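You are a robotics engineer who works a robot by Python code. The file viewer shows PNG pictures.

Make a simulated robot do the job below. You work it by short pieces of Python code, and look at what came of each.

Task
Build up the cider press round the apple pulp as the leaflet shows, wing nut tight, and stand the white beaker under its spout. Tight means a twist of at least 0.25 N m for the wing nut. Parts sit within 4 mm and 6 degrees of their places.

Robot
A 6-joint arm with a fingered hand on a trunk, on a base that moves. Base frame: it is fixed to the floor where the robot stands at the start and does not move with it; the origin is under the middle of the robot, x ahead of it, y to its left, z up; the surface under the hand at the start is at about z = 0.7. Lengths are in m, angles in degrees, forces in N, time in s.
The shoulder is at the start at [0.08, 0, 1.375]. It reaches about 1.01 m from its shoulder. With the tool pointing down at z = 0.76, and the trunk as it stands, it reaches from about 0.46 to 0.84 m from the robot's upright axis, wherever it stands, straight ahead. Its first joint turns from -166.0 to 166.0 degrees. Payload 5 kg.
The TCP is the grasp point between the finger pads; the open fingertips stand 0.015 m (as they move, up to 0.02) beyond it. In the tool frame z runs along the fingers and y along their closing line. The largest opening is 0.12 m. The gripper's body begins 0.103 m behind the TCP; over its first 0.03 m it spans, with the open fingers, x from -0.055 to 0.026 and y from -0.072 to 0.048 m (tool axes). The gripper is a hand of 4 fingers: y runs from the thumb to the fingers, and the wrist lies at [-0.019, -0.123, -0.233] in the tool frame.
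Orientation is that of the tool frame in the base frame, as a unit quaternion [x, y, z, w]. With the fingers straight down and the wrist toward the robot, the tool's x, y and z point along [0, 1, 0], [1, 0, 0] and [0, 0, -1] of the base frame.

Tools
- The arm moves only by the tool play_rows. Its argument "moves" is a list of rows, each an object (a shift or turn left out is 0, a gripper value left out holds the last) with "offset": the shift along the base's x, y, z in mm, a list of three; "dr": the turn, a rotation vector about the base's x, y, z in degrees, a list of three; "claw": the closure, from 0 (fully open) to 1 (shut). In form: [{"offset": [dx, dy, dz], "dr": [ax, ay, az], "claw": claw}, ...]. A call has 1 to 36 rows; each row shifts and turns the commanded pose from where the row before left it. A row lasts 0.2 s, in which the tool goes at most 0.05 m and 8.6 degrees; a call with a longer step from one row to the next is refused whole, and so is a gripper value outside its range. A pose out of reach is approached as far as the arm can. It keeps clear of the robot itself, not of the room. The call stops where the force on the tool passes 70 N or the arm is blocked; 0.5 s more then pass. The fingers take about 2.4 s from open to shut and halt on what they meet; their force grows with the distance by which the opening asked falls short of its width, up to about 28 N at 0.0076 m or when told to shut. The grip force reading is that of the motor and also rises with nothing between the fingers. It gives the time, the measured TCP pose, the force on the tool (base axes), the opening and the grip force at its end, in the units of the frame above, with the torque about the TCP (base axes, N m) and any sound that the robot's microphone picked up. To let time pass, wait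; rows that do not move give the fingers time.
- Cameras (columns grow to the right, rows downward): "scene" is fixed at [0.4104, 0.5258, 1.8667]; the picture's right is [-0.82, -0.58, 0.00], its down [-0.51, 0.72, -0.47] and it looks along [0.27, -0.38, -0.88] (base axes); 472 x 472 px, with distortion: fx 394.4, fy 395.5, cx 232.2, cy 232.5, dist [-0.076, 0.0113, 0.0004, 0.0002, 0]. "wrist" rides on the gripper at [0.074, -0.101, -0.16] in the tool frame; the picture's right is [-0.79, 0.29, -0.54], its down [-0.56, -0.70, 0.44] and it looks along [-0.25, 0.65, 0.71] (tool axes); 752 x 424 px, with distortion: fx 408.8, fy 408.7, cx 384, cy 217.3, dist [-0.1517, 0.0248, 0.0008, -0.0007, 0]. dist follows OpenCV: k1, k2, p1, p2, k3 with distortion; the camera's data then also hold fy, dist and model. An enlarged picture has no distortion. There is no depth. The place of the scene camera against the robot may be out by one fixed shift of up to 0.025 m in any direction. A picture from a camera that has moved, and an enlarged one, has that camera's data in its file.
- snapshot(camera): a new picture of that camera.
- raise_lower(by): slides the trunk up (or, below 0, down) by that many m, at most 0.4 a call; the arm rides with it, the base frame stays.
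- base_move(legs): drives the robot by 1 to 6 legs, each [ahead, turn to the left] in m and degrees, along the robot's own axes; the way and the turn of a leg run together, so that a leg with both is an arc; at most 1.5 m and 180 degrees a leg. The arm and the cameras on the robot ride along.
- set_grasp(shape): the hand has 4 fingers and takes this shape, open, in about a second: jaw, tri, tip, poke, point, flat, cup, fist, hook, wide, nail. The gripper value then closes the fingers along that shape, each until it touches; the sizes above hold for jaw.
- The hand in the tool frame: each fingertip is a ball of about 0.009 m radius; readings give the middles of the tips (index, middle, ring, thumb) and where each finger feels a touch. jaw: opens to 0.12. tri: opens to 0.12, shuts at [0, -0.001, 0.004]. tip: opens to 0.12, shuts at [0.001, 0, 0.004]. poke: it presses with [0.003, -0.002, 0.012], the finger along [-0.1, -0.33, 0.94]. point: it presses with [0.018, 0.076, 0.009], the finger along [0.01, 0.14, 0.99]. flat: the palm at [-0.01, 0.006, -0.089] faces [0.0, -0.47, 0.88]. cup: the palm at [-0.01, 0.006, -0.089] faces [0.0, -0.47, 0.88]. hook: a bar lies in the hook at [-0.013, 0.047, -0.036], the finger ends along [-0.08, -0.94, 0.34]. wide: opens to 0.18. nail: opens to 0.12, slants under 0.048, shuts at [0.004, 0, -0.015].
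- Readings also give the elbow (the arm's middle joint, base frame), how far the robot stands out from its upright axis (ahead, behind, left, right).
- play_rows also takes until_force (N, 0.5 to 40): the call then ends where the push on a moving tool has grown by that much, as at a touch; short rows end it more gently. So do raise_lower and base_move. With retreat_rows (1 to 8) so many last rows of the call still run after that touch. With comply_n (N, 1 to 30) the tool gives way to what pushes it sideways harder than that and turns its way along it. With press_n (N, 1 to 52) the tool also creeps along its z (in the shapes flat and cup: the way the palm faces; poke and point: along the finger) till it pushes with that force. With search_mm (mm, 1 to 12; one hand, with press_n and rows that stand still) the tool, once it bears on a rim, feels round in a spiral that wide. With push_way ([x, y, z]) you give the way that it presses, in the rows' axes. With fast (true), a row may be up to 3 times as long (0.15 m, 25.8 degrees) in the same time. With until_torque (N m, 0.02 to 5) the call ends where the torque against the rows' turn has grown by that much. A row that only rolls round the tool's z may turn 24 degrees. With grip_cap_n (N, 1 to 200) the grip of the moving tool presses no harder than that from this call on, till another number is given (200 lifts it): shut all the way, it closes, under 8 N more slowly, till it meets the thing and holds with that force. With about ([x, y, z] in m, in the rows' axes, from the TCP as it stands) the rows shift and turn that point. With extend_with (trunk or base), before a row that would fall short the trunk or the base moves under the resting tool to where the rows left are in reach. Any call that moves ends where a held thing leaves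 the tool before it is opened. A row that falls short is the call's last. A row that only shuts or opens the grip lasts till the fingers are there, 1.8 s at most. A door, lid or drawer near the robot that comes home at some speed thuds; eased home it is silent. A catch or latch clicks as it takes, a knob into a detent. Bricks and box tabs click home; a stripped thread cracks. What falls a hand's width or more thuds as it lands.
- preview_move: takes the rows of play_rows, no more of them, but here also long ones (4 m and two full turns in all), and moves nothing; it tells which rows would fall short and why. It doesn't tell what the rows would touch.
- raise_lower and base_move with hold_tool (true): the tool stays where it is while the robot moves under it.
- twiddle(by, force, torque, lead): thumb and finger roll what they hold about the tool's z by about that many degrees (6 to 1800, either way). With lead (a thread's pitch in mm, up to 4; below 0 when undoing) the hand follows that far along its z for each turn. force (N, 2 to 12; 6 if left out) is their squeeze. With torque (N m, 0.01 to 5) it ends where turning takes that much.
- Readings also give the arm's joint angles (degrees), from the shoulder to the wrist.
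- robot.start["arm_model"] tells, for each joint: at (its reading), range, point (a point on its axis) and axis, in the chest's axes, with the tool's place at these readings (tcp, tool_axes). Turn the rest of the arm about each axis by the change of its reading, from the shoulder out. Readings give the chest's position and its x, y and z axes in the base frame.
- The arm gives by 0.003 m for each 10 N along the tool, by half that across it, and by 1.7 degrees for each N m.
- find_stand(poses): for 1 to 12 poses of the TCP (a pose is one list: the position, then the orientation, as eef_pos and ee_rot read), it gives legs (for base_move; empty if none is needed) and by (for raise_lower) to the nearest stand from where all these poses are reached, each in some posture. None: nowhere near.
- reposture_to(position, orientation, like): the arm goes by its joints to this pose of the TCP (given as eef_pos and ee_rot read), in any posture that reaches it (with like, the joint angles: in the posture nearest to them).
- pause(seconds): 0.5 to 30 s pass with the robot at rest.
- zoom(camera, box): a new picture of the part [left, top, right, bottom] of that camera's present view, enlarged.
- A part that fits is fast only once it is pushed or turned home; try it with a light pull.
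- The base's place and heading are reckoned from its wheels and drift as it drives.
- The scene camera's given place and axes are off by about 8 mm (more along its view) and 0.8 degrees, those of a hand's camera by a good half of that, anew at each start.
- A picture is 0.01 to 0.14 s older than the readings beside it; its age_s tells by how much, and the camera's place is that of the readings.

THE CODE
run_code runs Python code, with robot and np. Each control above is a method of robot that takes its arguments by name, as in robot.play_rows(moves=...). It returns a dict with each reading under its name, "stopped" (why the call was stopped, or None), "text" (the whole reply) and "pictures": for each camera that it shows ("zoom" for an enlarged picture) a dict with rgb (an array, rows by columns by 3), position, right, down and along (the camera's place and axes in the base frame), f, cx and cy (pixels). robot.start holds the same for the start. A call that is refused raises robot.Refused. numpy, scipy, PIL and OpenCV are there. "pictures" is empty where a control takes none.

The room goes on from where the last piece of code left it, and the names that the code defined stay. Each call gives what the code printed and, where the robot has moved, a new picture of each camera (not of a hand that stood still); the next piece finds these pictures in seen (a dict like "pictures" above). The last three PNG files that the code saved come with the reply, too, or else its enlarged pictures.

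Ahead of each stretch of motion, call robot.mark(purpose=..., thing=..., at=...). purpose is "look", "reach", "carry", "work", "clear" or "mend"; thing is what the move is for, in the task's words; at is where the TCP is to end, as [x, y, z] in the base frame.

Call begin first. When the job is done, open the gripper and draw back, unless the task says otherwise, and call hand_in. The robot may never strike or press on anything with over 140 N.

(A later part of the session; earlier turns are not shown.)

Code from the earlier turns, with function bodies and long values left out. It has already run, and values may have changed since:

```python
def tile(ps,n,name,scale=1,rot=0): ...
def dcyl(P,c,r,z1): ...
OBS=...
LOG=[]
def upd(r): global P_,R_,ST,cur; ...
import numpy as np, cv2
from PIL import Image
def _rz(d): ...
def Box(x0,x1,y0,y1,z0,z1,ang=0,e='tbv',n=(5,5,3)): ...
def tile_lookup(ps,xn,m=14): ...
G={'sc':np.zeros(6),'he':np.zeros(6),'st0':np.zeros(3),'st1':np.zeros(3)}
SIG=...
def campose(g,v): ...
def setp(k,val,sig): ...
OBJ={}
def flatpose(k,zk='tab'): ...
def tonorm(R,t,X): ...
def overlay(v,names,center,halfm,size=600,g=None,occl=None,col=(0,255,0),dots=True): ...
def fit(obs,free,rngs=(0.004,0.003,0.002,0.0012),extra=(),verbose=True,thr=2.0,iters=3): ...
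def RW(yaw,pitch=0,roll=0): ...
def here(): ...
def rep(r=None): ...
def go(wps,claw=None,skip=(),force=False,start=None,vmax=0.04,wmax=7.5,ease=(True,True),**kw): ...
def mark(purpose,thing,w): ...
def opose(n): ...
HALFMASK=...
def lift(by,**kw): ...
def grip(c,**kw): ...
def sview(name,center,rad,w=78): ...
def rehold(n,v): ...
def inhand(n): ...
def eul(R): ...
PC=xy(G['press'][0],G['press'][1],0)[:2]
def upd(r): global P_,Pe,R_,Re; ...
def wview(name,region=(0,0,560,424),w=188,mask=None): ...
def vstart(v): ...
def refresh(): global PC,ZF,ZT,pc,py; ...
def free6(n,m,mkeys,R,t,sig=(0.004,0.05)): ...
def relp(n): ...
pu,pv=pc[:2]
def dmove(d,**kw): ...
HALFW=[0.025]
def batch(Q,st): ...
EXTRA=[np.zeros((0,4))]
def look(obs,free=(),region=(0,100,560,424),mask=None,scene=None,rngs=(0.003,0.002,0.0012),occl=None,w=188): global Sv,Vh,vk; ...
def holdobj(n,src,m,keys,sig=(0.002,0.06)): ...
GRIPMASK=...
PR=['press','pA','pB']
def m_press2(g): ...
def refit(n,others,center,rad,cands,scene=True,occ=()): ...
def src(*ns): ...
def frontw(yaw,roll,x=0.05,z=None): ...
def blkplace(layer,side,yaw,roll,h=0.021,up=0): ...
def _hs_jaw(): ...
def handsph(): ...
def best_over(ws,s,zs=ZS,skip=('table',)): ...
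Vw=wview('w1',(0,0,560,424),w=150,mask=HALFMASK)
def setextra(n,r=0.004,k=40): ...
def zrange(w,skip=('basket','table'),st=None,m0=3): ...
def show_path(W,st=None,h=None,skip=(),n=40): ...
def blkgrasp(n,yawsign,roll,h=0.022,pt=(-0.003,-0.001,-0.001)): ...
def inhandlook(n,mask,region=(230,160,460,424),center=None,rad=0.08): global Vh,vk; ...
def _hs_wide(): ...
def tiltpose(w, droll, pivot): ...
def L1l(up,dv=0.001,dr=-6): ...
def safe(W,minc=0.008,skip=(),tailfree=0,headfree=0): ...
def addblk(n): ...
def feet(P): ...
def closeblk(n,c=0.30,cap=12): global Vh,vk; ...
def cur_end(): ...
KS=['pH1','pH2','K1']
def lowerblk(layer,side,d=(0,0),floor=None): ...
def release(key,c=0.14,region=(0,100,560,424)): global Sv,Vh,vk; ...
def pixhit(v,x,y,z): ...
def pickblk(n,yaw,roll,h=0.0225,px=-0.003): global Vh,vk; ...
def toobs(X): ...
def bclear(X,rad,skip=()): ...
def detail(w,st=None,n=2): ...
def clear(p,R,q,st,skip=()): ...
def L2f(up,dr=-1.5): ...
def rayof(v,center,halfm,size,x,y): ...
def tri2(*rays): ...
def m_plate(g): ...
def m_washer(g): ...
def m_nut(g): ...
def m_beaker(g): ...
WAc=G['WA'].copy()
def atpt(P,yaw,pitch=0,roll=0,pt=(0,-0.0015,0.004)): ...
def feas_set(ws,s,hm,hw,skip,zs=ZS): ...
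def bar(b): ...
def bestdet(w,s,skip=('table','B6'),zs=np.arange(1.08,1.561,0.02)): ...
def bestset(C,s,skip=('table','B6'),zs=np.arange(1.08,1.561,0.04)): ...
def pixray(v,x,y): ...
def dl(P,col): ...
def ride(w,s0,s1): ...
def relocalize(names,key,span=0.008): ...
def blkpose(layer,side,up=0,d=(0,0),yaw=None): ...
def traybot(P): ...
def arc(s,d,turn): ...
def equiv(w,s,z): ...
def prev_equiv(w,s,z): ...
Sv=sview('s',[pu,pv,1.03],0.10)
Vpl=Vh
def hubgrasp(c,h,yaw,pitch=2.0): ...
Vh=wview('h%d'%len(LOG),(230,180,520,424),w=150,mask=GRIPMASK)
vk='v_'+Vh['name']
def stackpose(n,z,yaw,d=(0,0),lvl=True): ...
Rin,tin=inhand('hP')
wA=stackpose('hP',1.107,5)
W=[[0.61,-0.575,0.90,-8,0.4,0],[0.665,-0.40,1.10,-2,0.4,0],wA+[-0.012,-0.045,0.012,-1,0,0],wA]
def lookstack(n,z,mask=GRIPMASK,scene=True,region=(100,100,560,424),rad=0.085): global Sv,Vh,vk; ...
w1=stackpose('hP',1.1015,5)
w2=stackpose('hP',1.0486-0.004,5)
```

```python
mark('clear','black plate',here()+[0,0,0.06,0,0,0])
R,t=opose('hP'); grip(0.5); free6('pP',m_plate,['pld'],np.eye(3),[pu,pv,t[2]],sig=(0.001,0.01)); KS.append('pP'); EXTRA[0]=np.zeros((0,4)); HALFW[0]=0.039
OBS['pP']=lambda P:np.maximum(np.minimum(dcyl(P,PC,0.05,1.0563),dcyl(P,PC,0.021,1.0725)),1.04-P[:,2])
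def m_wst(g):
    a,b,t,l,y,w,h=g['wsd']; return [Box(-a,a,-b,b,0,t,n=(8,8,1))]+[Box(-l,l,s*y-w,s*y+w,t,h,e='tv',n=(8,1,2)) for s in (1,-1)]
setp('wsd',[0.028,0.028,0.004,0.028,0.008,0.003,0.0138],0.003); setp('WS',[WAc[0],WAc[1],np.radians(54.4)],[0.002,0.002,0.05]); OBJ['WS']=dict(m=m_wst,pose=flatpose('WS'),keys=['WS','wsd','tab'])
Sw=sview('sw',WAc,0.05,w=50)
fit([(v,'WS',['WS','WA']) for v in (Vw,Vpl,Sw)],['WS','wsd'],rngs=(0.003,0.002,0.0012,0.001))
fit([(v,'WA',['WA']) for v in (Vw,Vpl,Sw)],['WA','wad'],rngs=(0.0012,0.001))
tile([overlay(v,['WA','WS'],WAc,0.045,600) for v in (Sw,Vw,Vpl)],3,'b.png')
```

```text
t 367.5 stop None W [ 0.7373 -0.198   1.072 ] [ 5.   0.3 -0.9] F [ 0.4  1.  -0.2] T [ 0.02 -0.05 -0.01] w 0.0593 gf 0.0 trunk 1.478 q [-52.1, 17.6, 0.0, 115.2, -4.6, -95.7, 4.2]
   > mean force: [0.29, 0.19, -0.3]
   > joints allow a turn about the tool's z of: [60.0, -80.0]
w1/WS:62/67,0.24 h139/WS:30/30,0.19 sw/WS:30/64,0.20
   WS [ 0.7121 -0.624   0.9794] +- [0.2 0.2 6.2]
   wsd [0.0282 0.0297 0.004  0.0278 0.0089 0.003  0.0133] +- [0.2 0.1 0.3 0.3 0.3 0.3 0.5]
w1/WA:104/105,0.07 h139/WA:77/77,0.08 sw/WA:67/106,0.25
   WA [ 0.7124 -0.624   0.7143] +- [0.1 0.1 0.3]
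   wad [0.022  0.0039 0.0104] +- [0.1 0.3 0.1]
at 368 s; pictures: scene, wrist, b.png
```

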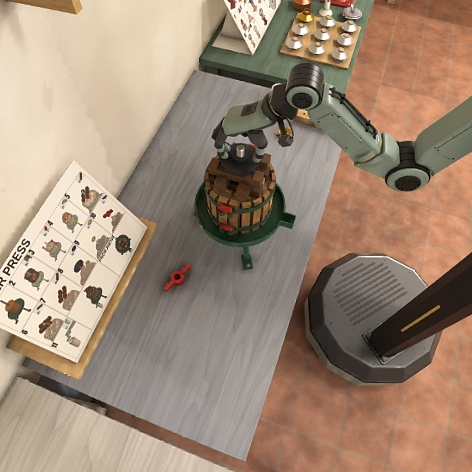

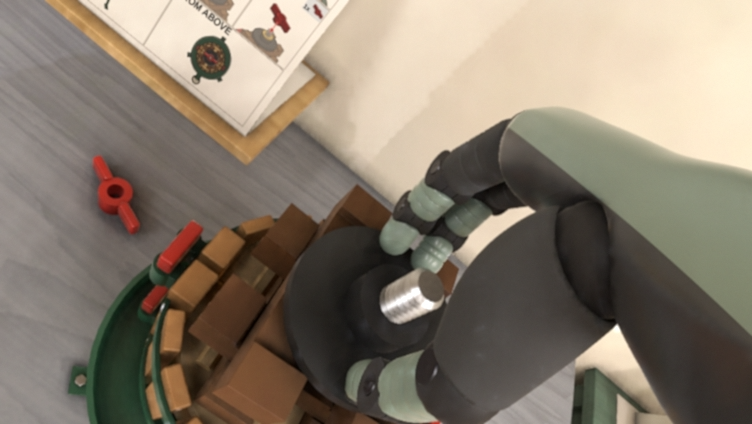

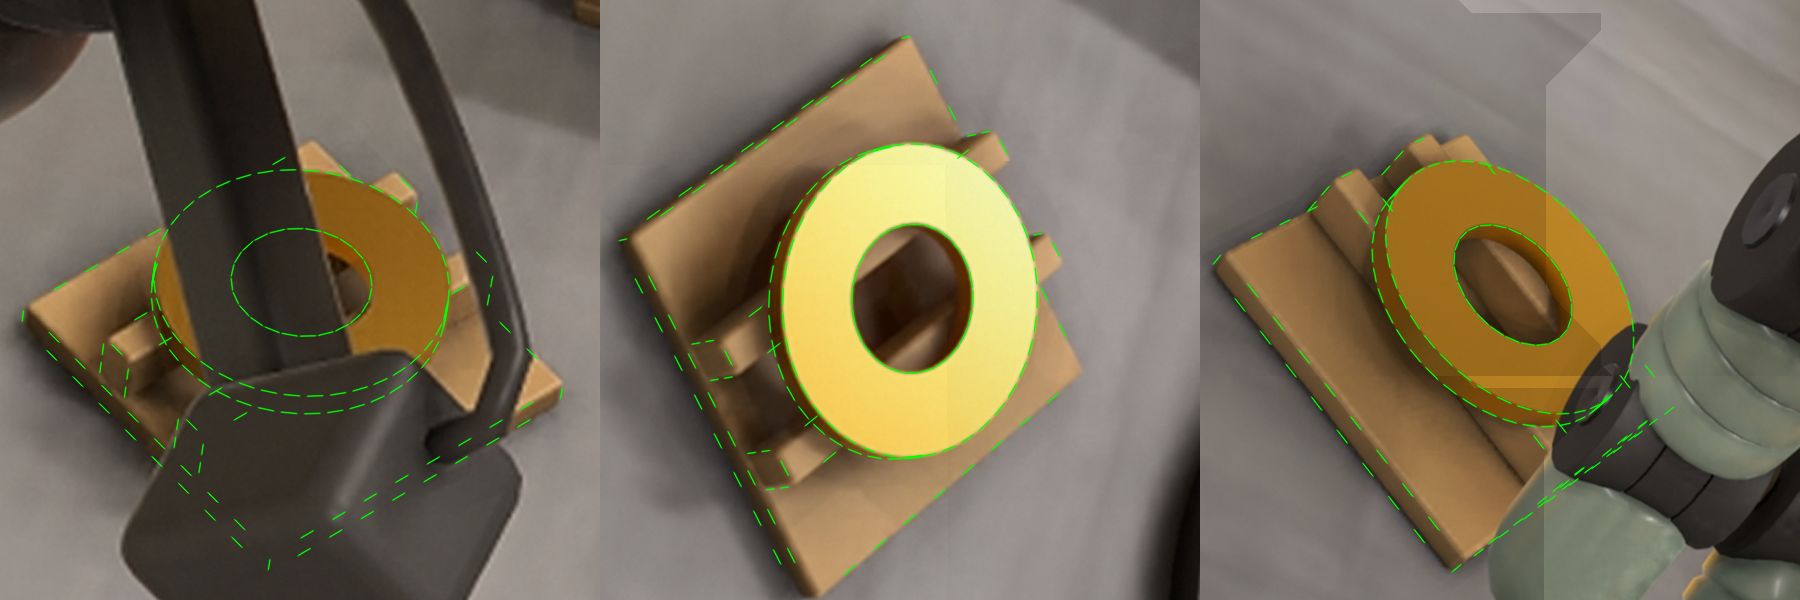

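```python
WAc=G['WA'].copy(); yW=np.degrees(G['WS'][2])-90
gW=hubgrasp(WAc,0.0022,yW,1.8); pre=gW+[0,0,0.03,0,0,0]; h=here(); print(gW,detail(gW,n=4))
W=[h+[0,0,0.045,0,0,0],[0.725,-0.275,1.125,-3,1,0],[0.712,-0.50,0.97,-20,1.5,0],pre+[0,0.012,0.05,2,0,0],pre]
safe(W,0.006,headfree=5)
mark('reach','brass washer',gW)
go(W,claw=0.5,force=True)
look(['WA','WS'],region=(230,160,520,424),mask=HALFMASK,w=150); print(cur['fingertips'])
Image.fromarray(overlay(Vh,['WA','WS'],WAc,0.06,800)).save('a.png')
```

```text
[  0.713   -0.6248   0.7207 -33.8822   1.8      0.    ] [(6.5, 'table', 14), (38.0, 'holder', 4), (55.3, 'beaker', 3), (158.0, 'tray', -3)]
clear [  2  20  23  44  69  85  99 110 110 117 131 147 153 151 146 145 128 102  80  53] pP min 2 margin 9.9 elb [ 58. 124.] q6 [-105.  -37.] over 0.0
rows 19 joint margin 10.0 min elbow 58 max dq 9 clear (0.029, 'spindle', 0)  [] qend [ -8.  18.   0.  58.  -2. -37.   3.]
t 372.3 stop None W [ 0.7146 -0.6246  0.7517] [-33.8   1.9  -0.1] F [ 0.1 -0.  -0.3] T [0.   0.01 0.01] w 0.0593 gf 0.0 trunk 1.478 q [-8.5, 17.9, 0.0, 57.6, -1.9, -36.6, 2.8]
   > joints allow a turn about the tool's z of: [70.0, -50.0]
   err [1.6 0.2 1. ] [ 0.11  0.12 -0.14]
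h147/WA:78/78,0.08 h147/WS:52/53,0.16
   v_h147 [ 0.0007 -0.0002  0.0002 -0.     -0.0004  0.    ] +- [0.5 0.5 0.7 1.8 1.9 1.9]
[[0.0126, 0.0388, 0.0047], [-0.011, 0.0389, 0.0048], [-0.0336, -0.0085, -0.0651], [0.0001, -0.0401, 0.0037]]
at 372 s; pictures: scene, wrist, a.png
```

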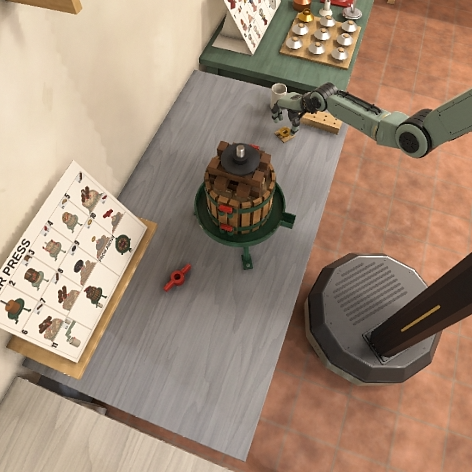

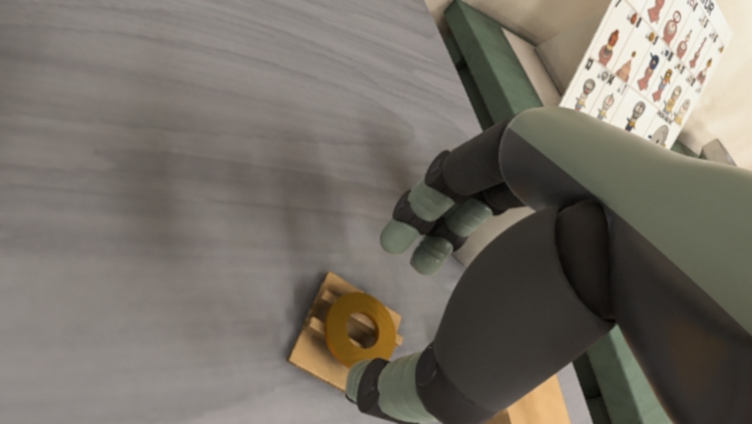

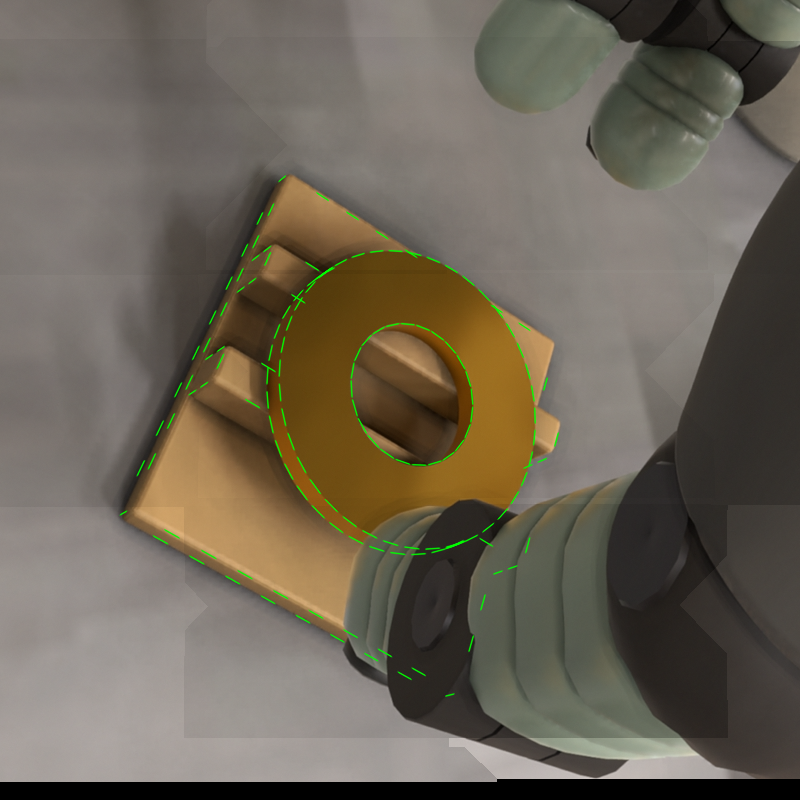

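```python
gW=hubgrasp(WAc,0.0020,yW,1.5)
go([gW],claw=0.54,start=vstart(Vh),vmax=0.02,skip=('table',))
look(['WA','WS'],region=(230,160,520,424),mask=HALFMASK,w=150); e=vstart(Vh)-gW; print('err',np.round(e[:3]*1e3,1),np.round(e[3:],2))
w=vstart(Vh); print(np.round((np.array(cur['fingertips'])@RW(*w[3:]).T+w[:3]-WAc)@_rz(yW),4))
Image.fromarray(overlay(Vh,['WA','WS'],WAc,0.05,800)).save('a.png')
```

```text
rows 4 joint margin 34.8 min elbow 48 max dq 3 clear (0.038, 'holder', 3)  [] qend [ -8.  21.   0.  48.  -2. -30.   3.]
t 373.5 stop None W [ 0.7124 -0.624   0.718 ] [-33.8   1.4   0.2] F [-0.3  0.3 -0.2] T [-0.01  0.    0.02] w 0.0548 gf 0.1 trunk 1.478 q [-8.2, 20.6, 0.0, 47.4, -1.4, -29.6, 2.5]
   > joints allow a turn about the tool's z of: [50.0, 0.0]
   err [-0.7  0.8 -2.5] [ 0.07 -0.07  0.17]
h148/WA:77/79,0.08 h148/WS:41/42,0.27
   v_h148 [ 0.0005 -0.0003  0.0004 -0.0002 -0.0001  0.0001] +- [0.4 0.5 0.7 1.9 1.9 1.9]
err [-0.1  0.5 -2.1] [ 0.07 -0.06  0.17]
[[ 0.0383  0.0112  0.0003]
 [ 0.0371 -0.0101  0.0004]
 [-0.0092 -0.033   0.0688]
 [-0.036  -0.0003 -0.0011]]
at 374 s; pictures: scene, wrist, a.png
```

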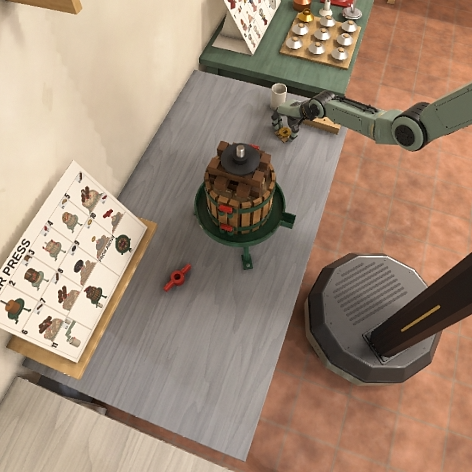

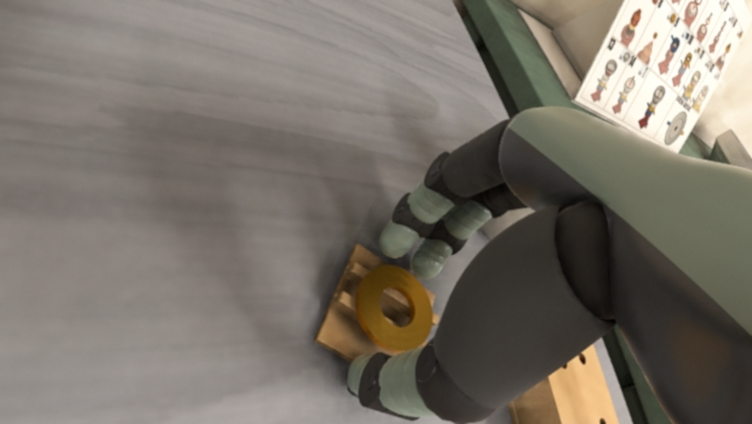

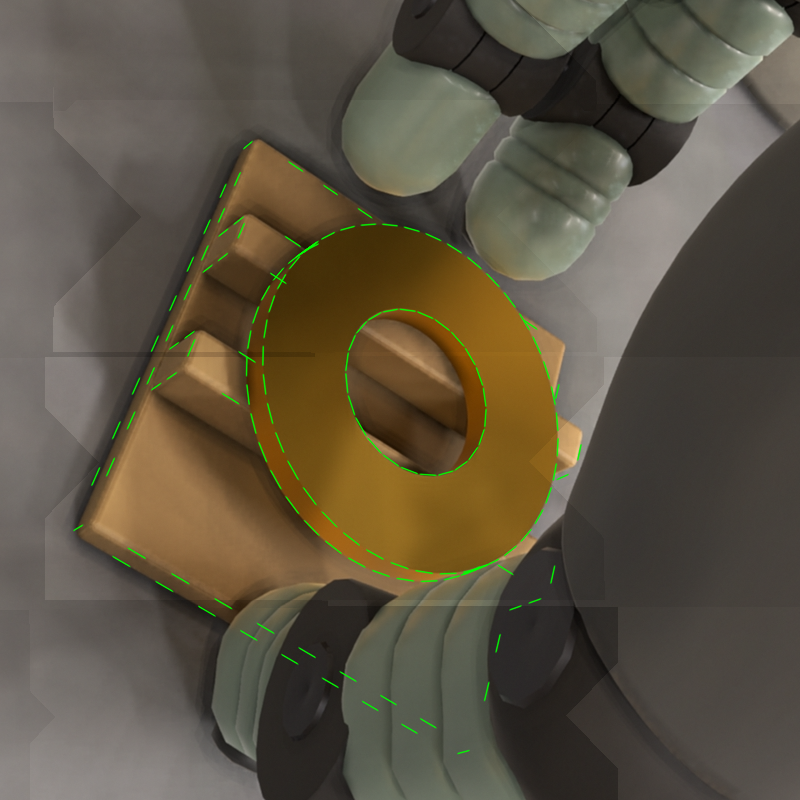

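```python
upd(robot.play_rows(moves=[dmove([0.1,-0.4,2.2]),dmove([0,0,0]),{'claw':0.72}],grip_cap_n=7)); rep(); print(cur['fingertips'])
OBJ['WA']['pose']=lambda g:(np.eye(3),g['WA'].copy())
holdobj('hW','WA',m_washer,['wad']); vprev=vk
Vh=wview('h%d'%len(LOG),(230,180,520,424),w=150,mask=GRIPMASK); rehold('hW',Vh); vk='v_'+Vh['name']; G[vk]=G[vprev].copy()
SIG['hW']=np.r_[[0.002]*3,0.08,0.08,0.001]
fit([(Vh,'hW',['hW'])],['hW'],rngs=(0.003,0.002,0.0012))
Rin,tin=inhand('hW'); print(np.round((np.array(cur['fingertips'])-tin)@Rin,4)); R,t=opose('hW'); print(eul(R),t-WAc)
Image.fromarray(overlay(Vh,['hW','WS'],WAc,0.05,800)).save('a.png')
```

```text
t 375.3 stop None W [ 0.7125 -0.6242  0.7208] [-33.8   1.5   0.2] F [-0.3  1.   0.2] T [-0.03 -0.    0.01] w 0.0393 gf 6.8 trunk 1.478 q [-8.2, 20.5, 0.0, 48.1, -1.4, -30.1, 2.4]
   > mean force: [-0.06, 0.03, 0.11]
   > touch: [[0.0092, 0.0196, 0.0038], [-0.0081, 0.0209, 0.0044], -, [-0.0006, -0.0206, 0.0037]]
   > joints allow a turn about the tool's z of: [50.0, -40.0]
[[0.0104, 0.0269, 0.0037], [-0.0104, 0.0284, 0.0039], [-0.0329, -0.0081, -0.0705], [-0.0001, -0.0285, 0.0025]]
in hand [ 0.     -0.0011  0.007 ]
h149/hW:48/49,0.07
   hW [-0.0002  0.0016 -0.001   0.0147  0.0095  0.    ] +- [ 0.6  1.   1.4 36.5 35.8  1. ]
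[[ 0.0277 -0.006   0.0032]
 [ 0.0174 -0.0241  0.0032]
 [-0.0277 -0.0204  0.0762]
 [-0.0241  0.0161  0.0022]]
[0.02 0.4  0.92] [ 0.0012 -0.0009  0.0011]
at 375 s; pictures: scene, wrist, a.png
```

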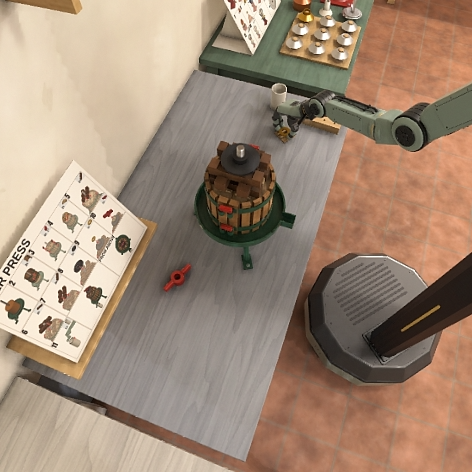

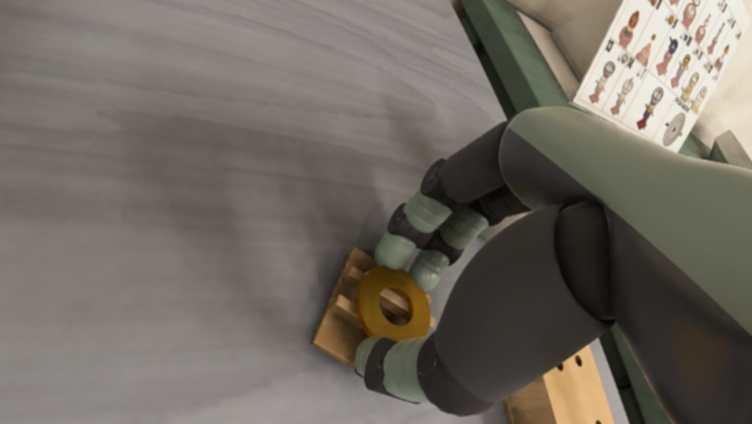

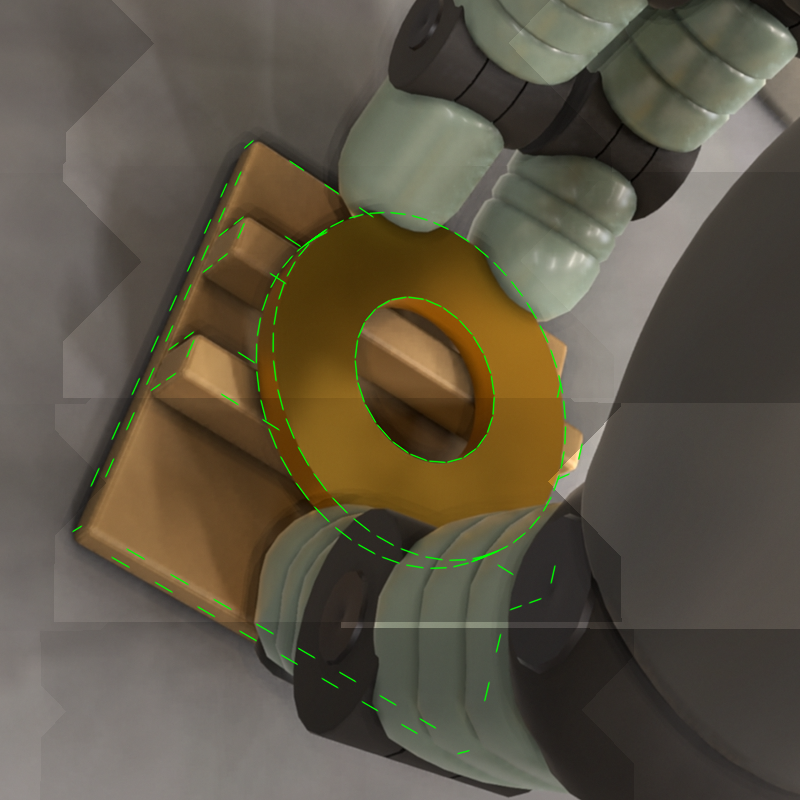

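```python
HALFW[0]=0.028; setextra('hW',0.0,16); h=here()
wA=stackpose('hW',1.106,0); print(wA)
W=[h+[0,0.002,0.04,0,0,0],[0.712,-0.53,0.94,-24,1.5,0],[0.725,-0.33,1.115,-8,1.5,0],wA+[-0.002,-0.04,0.012,-1,0,0],wA]
safe(W,0.005)
mark('carry','brass washer',stackpose('hW',1.0725,0))
go(W,force=True,vmax=0.04)
lookstack('hW',1.10,rad=0.06)
```

```text
[ 0.7371 -0.1971  1.1119 -0.      2.3453 -0.3465]
clear [  7  40  72  97 122 145 143 148 155 155 141 126 118 116 111  91  73  53  27  14] table min 7 margin 11.8 elb [ 48. 123.] q6 [-103.  -30.] over 0.0
rows 19 joint margin 11.8 min elbow 53 max dq 10 clear (0.031, 'spindle', 18)  [] qend [ -54.   20.    0.  119.   -9. -100.    8.]
t 380.3 stop None W [ 0.7357 -0.1976  1.112 ] [-0.3  2.3 -0.2] F [-0.3 -0.5 -0.7] T [-0.01 -0.01  0.01] w 0.0377 gf 6.7 trunk 1.478 q [-53.7, 19.7, 0.0, 119.3, -8.8, -100.4, 8.8]
   > touch: [[0.009, 0.0201, 0.0057], [-0.0102, 0.021, 0.0044], -, [-0.001, -0.0217, 0.0026]]
   > joints allow a turn about the tool's z of: [50.0, -80.0]
   err [-1.5 -0.4  0.1] [-0.35 -0.02  0.11]
h150/hW:43/43,0.12 h150/press:15/95,0.09 h150/pA:85/136,0.32 h150/pB:100/206,0.25 h150/pH1:16/17,0.19 h150/pH2:19/48,0.17 h150/K1:17/21,0.17 h150/K3:21/23,0.12 h150/K4:28/33,0.12 h150/K6:42/47,0.15 h150/pP:104/114,0.10 s/hW:81/105,0.20
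   v_h150 [-0.0007 -0.0001 -0.0001 -0.0001 -0.0007 -0.0003] +- [0.3 0.3 0.3 0.8 1.  1.1]
   hW [-0.0006  0.0018 -0.      0.0113 -0.0039 -0.    ] +- [ 0.3  0.3  0.6 21.4 14.   1. ]
hW ypr [32.98  0.19 -0.67] rel mm [ -1.8  -1.2 404.7]
[[ 0.0286 -0.0051  0.0034]
 [ 0.0165 -0.0241  0.0038]
 [-0.0263 -0.0224  0.0842]
 [-0.024   0.0167  0.0034]]
at 380 s; pictures: scene, wrist, a.png
```

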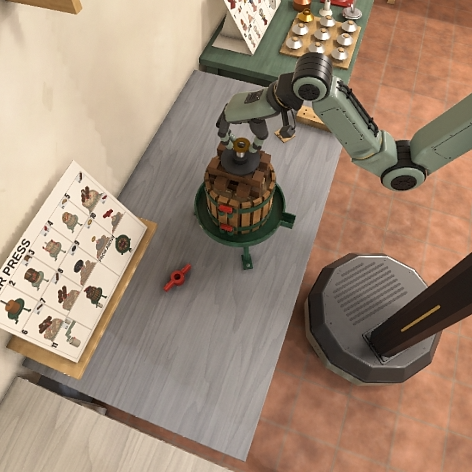

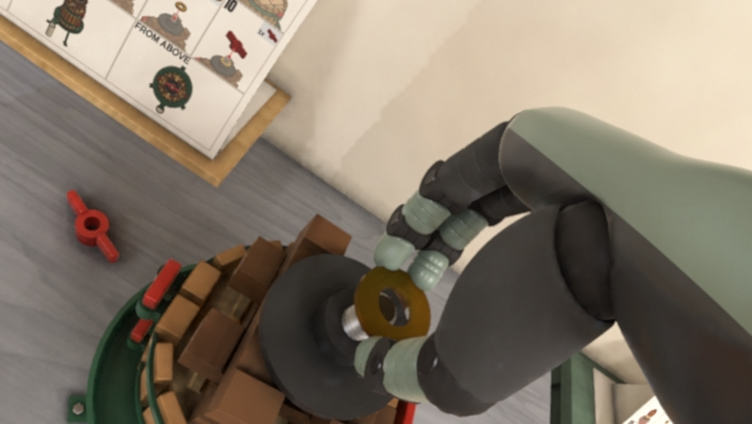

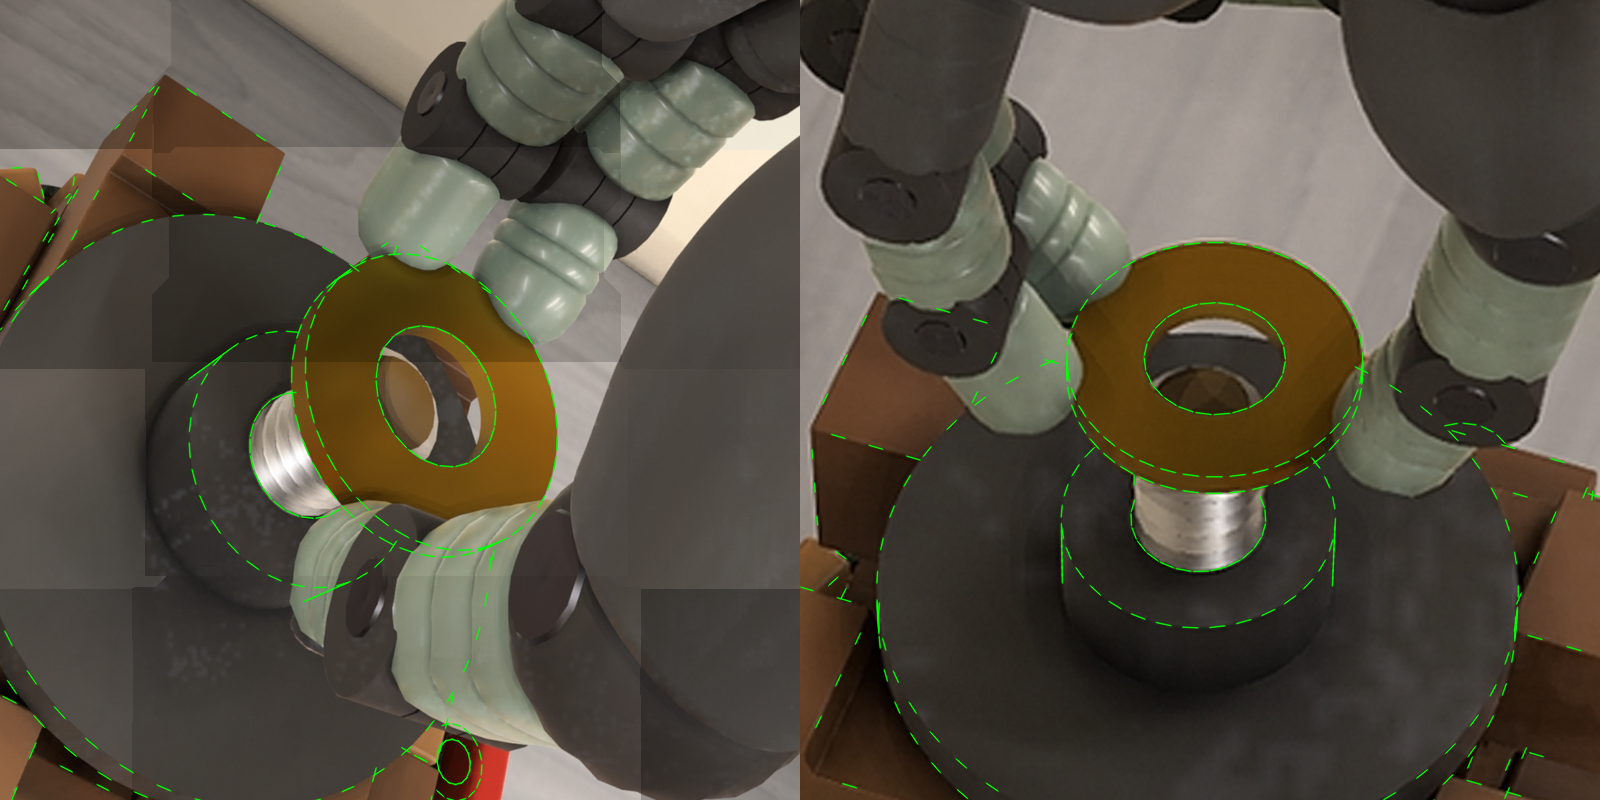

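```python
w1=stackpose('hW',1.1012,0); w2=stackpose('hW',1.0728,0)
go([w1,w1+[0,0,-0.008,0,0,0],w2],start=vstart(Vh),until_force=2.5,force=True,vmax=0.012,ease=(False,False))
lookstack('hW',1.08,rad=0.06)
```

```text
rows 3 joint margin 16.2 min elbow 117 max dq 2 clear (0.017, 'spindle', 2)  [] qend [-53.  17.   0. 117.  -8. -95.   9.]
t 382.0 stop None W [ 0.7375 -0.197   1.079 ] [0.2 2.1 0.3] F [-0.1 -0.1 -0.2] T [ 0.02  0.01 -0.02] w 0.0374 gf 6.8 trunk 1.478 q [-53.3, 16.9, 0.0, 116.8, -7.7, -95.2, 9.2]
   > touch: [[0.0087, 0.0196, 0.0045], [-0.0089, 0.0203, 0.0041], -, [-0.0007, -0.021, 0.0042]]
   > joints allow a turn about the tool's z of: [60.0, -90.0]
   err [ 0.6 -0.3 -0.8] [ 0.16 -0.05 -0.14]
h151/hW:33/33,0.09 h151/press:21/99,0.09 h151/pA:74/121,0.23 h151/pB:99/188,0.19 h151/pH1:16/17,0.15 h151/pH2:20/47,0.23 h151/K1:16/21,0.17 h151/K3:23/23,0.11 h151/K4:29/33,0.12 h151/K5:3/24,0.18 h151/K6:42/48,0.13 h151/pP:77/83,0.20 s/hW:73/92,0.17
   v_h151 [-0.0008  0.0001  0.0003 -0.0011 -0.0012 -0.0003] +- [0.3 0.3 0.3 0.9 1.1 1.2]
   hW [-0.0003  0.0019 -0.0003 -0.0349 -0.0195 -0.    ] +- [ 0.3  0.3  0.6 27.8 18.8  1. ]
hW ypr [33.5  -1.6  -2.39] rel mm [  0.5  -0.3 372.4]
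[[ 0.0282 -0.0051  0.0022]
 [ 0.0154 -0.023   0.002 ]
 [-0.0241 -0.0255  0.084 ]
 [-0.0236  0.0189  0.0044]]
at 382 s; pictures: scene, wrist, a.png
```

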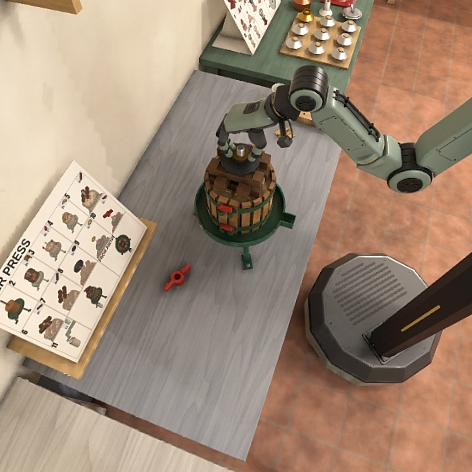

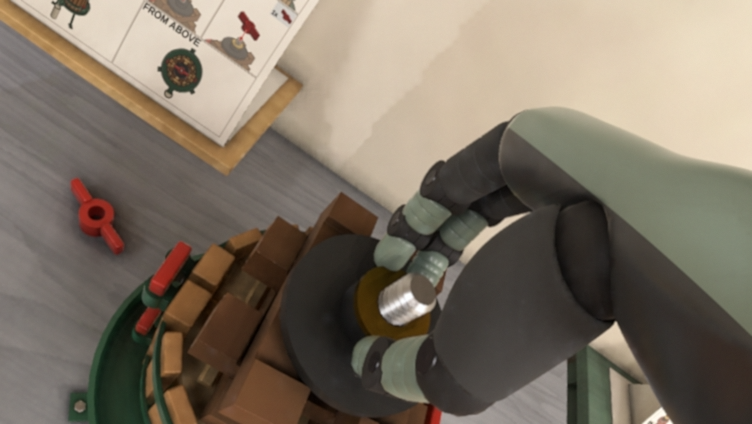

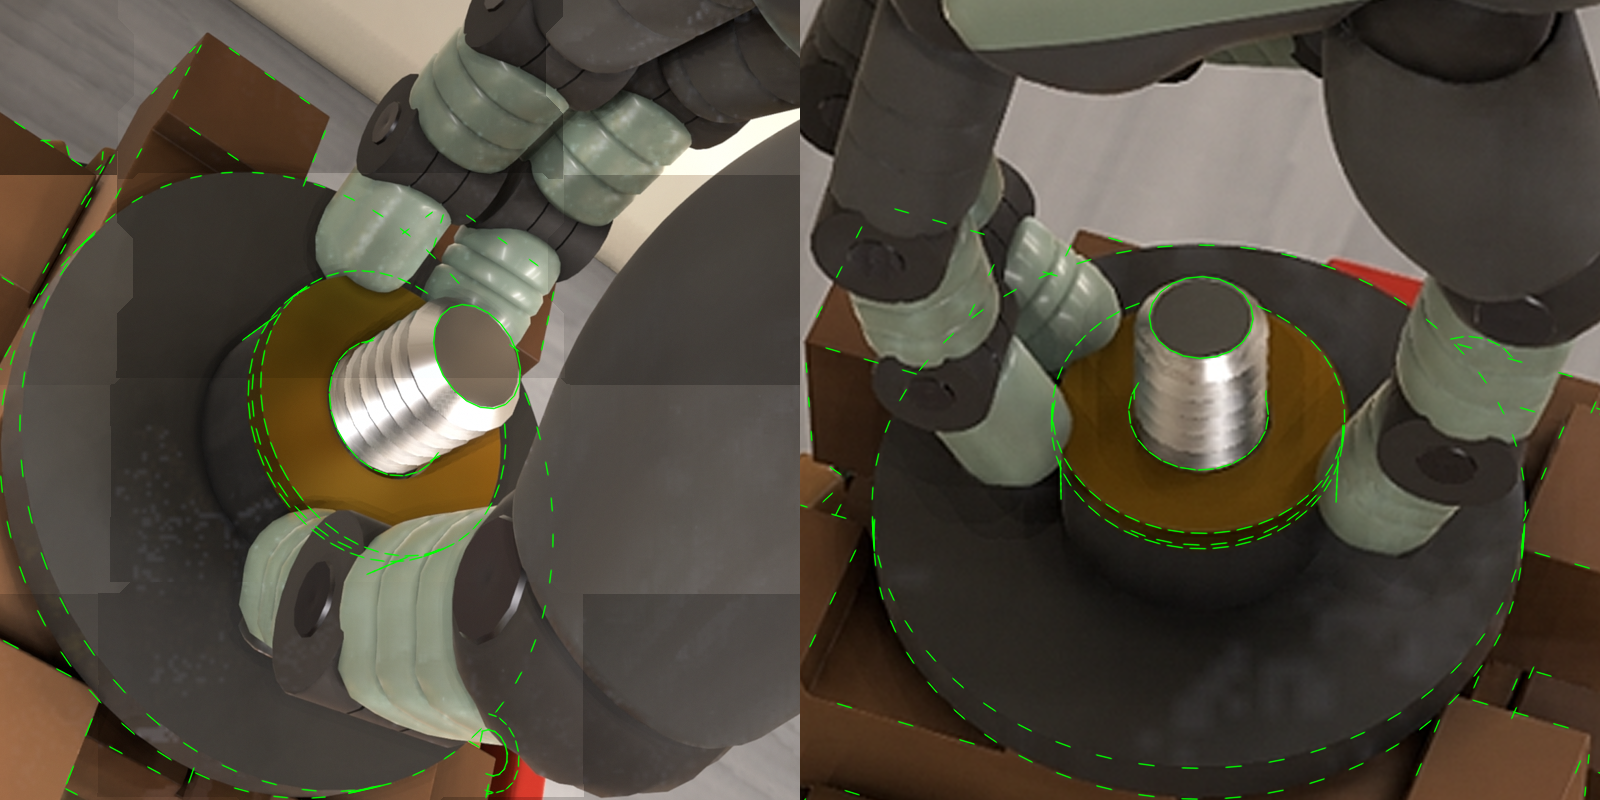

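```python
mark('clear','brass washer',here()+[0,0,0.06,0,0,0])
grip(0.5); EXTRA[0]=np.zeros((0,4)); HALFW[0]=0.039
free6('pW',m_washer,['wad'],np.eye(3),[pu,pv,1.0723],sig=(0.001,0.02)); KS.append('pW')
OBS['pW']=lambda P:np.maximum(dcyl(P,PC,0.022,1.0763),1.07-P[:,2])
Vt=wview('thr',(340,250,470,350),w=126); G['v_thr']=G[vk].copy()
# unroll the spindle
R,t=campose(G,Vt); a0=np.arctan2(t[1]-pv,t[0]-pu); A,Z=np.meshgrid(a0+np.radians(np.linspace(-70,70,560)),np.linspace(1.101,1.073,700))
X=np.stack([pu+0.0099*np.cos(A),pv+0.0099*np.sin(A),Z],-1).reshape(-1,3); xn,d=tonorm(R,t,X); p=Vt['ps'][0]; idx=tile_lookup(Vt['ps'],xn,1); out=np.zeros((len(X),3),np.uint8)
for i in np.unique(idx[idx>=0]):
    p=Vt['ps'][i]; im=cv2.remap(p['rgb'],(xn[:,0]*p['f']+p['cx']).reshape(A.shape).astype(np.float32),(xn[:,1]*p['f']+p['cy']).reshape(A.shape).astype(np.float32),cv2.INTER_CUBIC).reshape(-1,3); out[idx==i]=im[idx==i]
Image.fromarray(out.reshape(A.shape+(3,))).save('a.png')
NUc=np.r_[G['NU'][:2],ZT]; yN=np.degrees(G['NU'][2])+90; gN=hubgrasp(NUc,0.0165,yN,1.0)
for z in (1.2,1.24,1.26,1.28): st=ST[:3]+(z,); print(z,np.round(batch([gN],st)[0][0]),batch([gN],st)[1],detail(gN,st,3))
```

```text
t 383.7 stop None W [ 0.7375 -0.197   1.0793] [0.2 2.1 0.3] F [ 0.  -0.6 -0.8] T [-0.02 -0.04 -0.01] w 0.0596 gf 0.0 trunk 1.478 q [-53.3, 16.9, 0.0, 116.8, -7.7, -95.2, 9.2]
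   > mean force: [0.06, 0.09, -0.04]
   > joints allow a turn about the tool's z of: [60.0, -90.0]
1.2 [-77.  47.   0.  50. -32. -77.  59.] [0.] [(7.4, 'table', 14), (30.0, 'leaf', 1), (64.0, 'upL', -11)]
1.24 [-77.  47.   0.  42. -33. -70.  63.] [0.] [(7.4, 'table', 14), (30.0, 'leaf', 1), (64.0, 'upL', -11)]
1.26 [-77.  48.   0.  37. -34. -67.  66.] [0.] [(7.4, 'table', 14), (30.0, 'leaf', 1), (64.0, 'upL', -11)]
1.28 [-77.  50.   0.  30. -36. -63.  69.] [0.] [(7.4, 'table', 14), (30.0, 'leaf', 1), (64.1, 'upL', -11)]
at 384 s; pictures: scene, wrist, a.png
```

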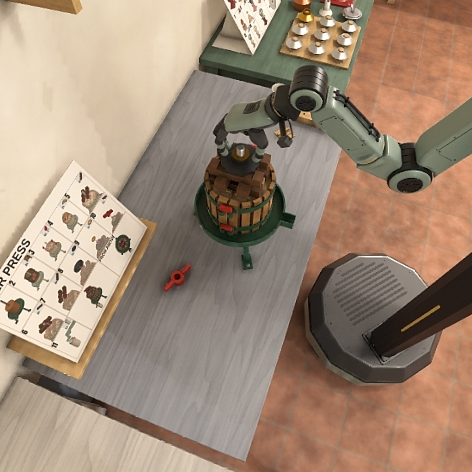

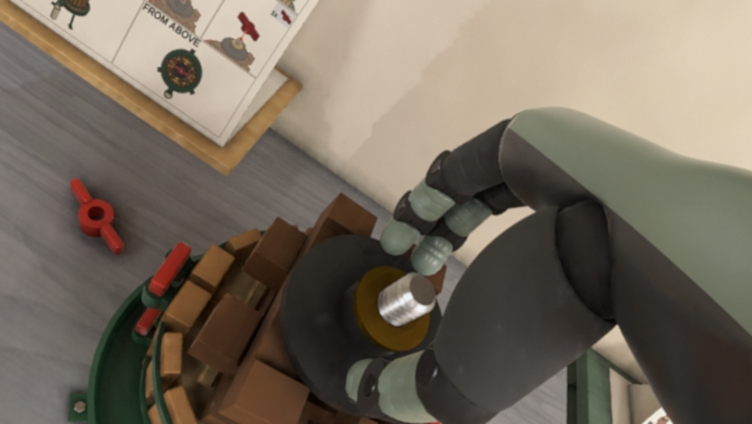

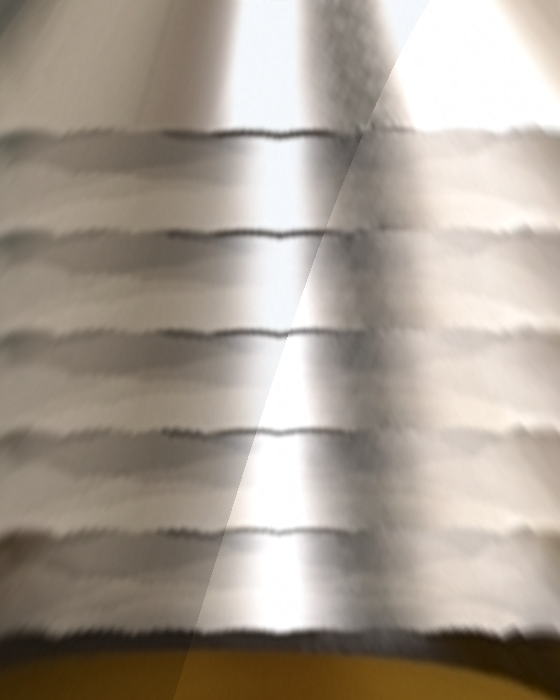

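```python
dz=ST[3]-1.265; pre=gN+[-0.004,0.002,0.04+dz,0,0,0]; h=here()
W=[h+[0,0,0.04,0,0,0],[0.755,-0.125,1.125,-5,2,0],[0.82,0.01,1.05,-16,1,0],pre]
safe(W,0.006,headfree=5)
for z in (1.42,1.36,1.31,1.265): print(detail(pre+[0,0,z-ST[3],0,0,0],ST[:3]+(z,),2))
mark('reach','wing nut',gN)
go(W,force=True); lift(-dz)
look(['NU'],region=(230,160,520,424),mask=HALFMASK,w=150); print(cur['fingertips'])
Image.fromarray(overlay(Vh,['NU'],NUc+[0,0,0.02],0.07,800)).save('a.png')
```

```text
clear [  8  19  23  23  29  44  61  68  76  86  94 102 104 106 109 114 120 121 120 120] pW min 8 margin 13.1 elb [ 47. 119.] q6 [-102.  -73.] over 0.0
[(106.2, 'leaf', 13), (110.4, 'upL', 11)]
[(65.1, 'leaf', 13), (96.7, 'upL', 11)]
[(42.4, 'leaf', 1), (81.0, 'upL', -11)]
[(34.0, 'leaf', 1), (47.4, 'table', 14)]
rows 12 joint margin 13.2 min elbow 47 max dq 11 clear (0.031, 'spindle', 0)  [] qend [-77.  46.   0.  47. -33. -73.  62.]
t 386.6 stop None W [0.8474 0.0526 0.974 ] [-21.4   0.8  -0. ] F [-0.  -1.2 -0.7] T [ 0.03  0.05 -0.01] w 0.0597 gf 0.0 trunk 1.478 q [-76.9, 46.3, 0.0, 46.9, -32.7, -73.5, 61.6]
   > joints allow a turn about the tool's z of: [20.0, -100.0]
   err [0.2 0.3 0.2] [ 0.18 -0.22 -0.05]
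t 389.9 stop None W [0.8473 0.0522 0.7612] [-21.4   1.    0.1] F [ 0.7 -1.1 -0.3] T [0.03 0.03 0.02] w 0.0597 gf 0.0 trunk 1.264 q [-76.9, 46.2, 0.0, 47.0, -32.8, -73.4, 61.7]
h154/NU:102/102,0.12
   v_h154 [-0.0002 -0.0002 -0.0006 -0.0003  0.0001  0.0001] +- [0.5 0.5 0.7 1.8 1.9 1.9]
[[0.011, 0.039, 0.0055], [-0.0106, 0.0389, 0.0052], [-0.0335, -0.008, -0.0656], [0.0002, -0.0404, 0.0027]]
at 390 s; pictures: scene, wrist, a.png
```

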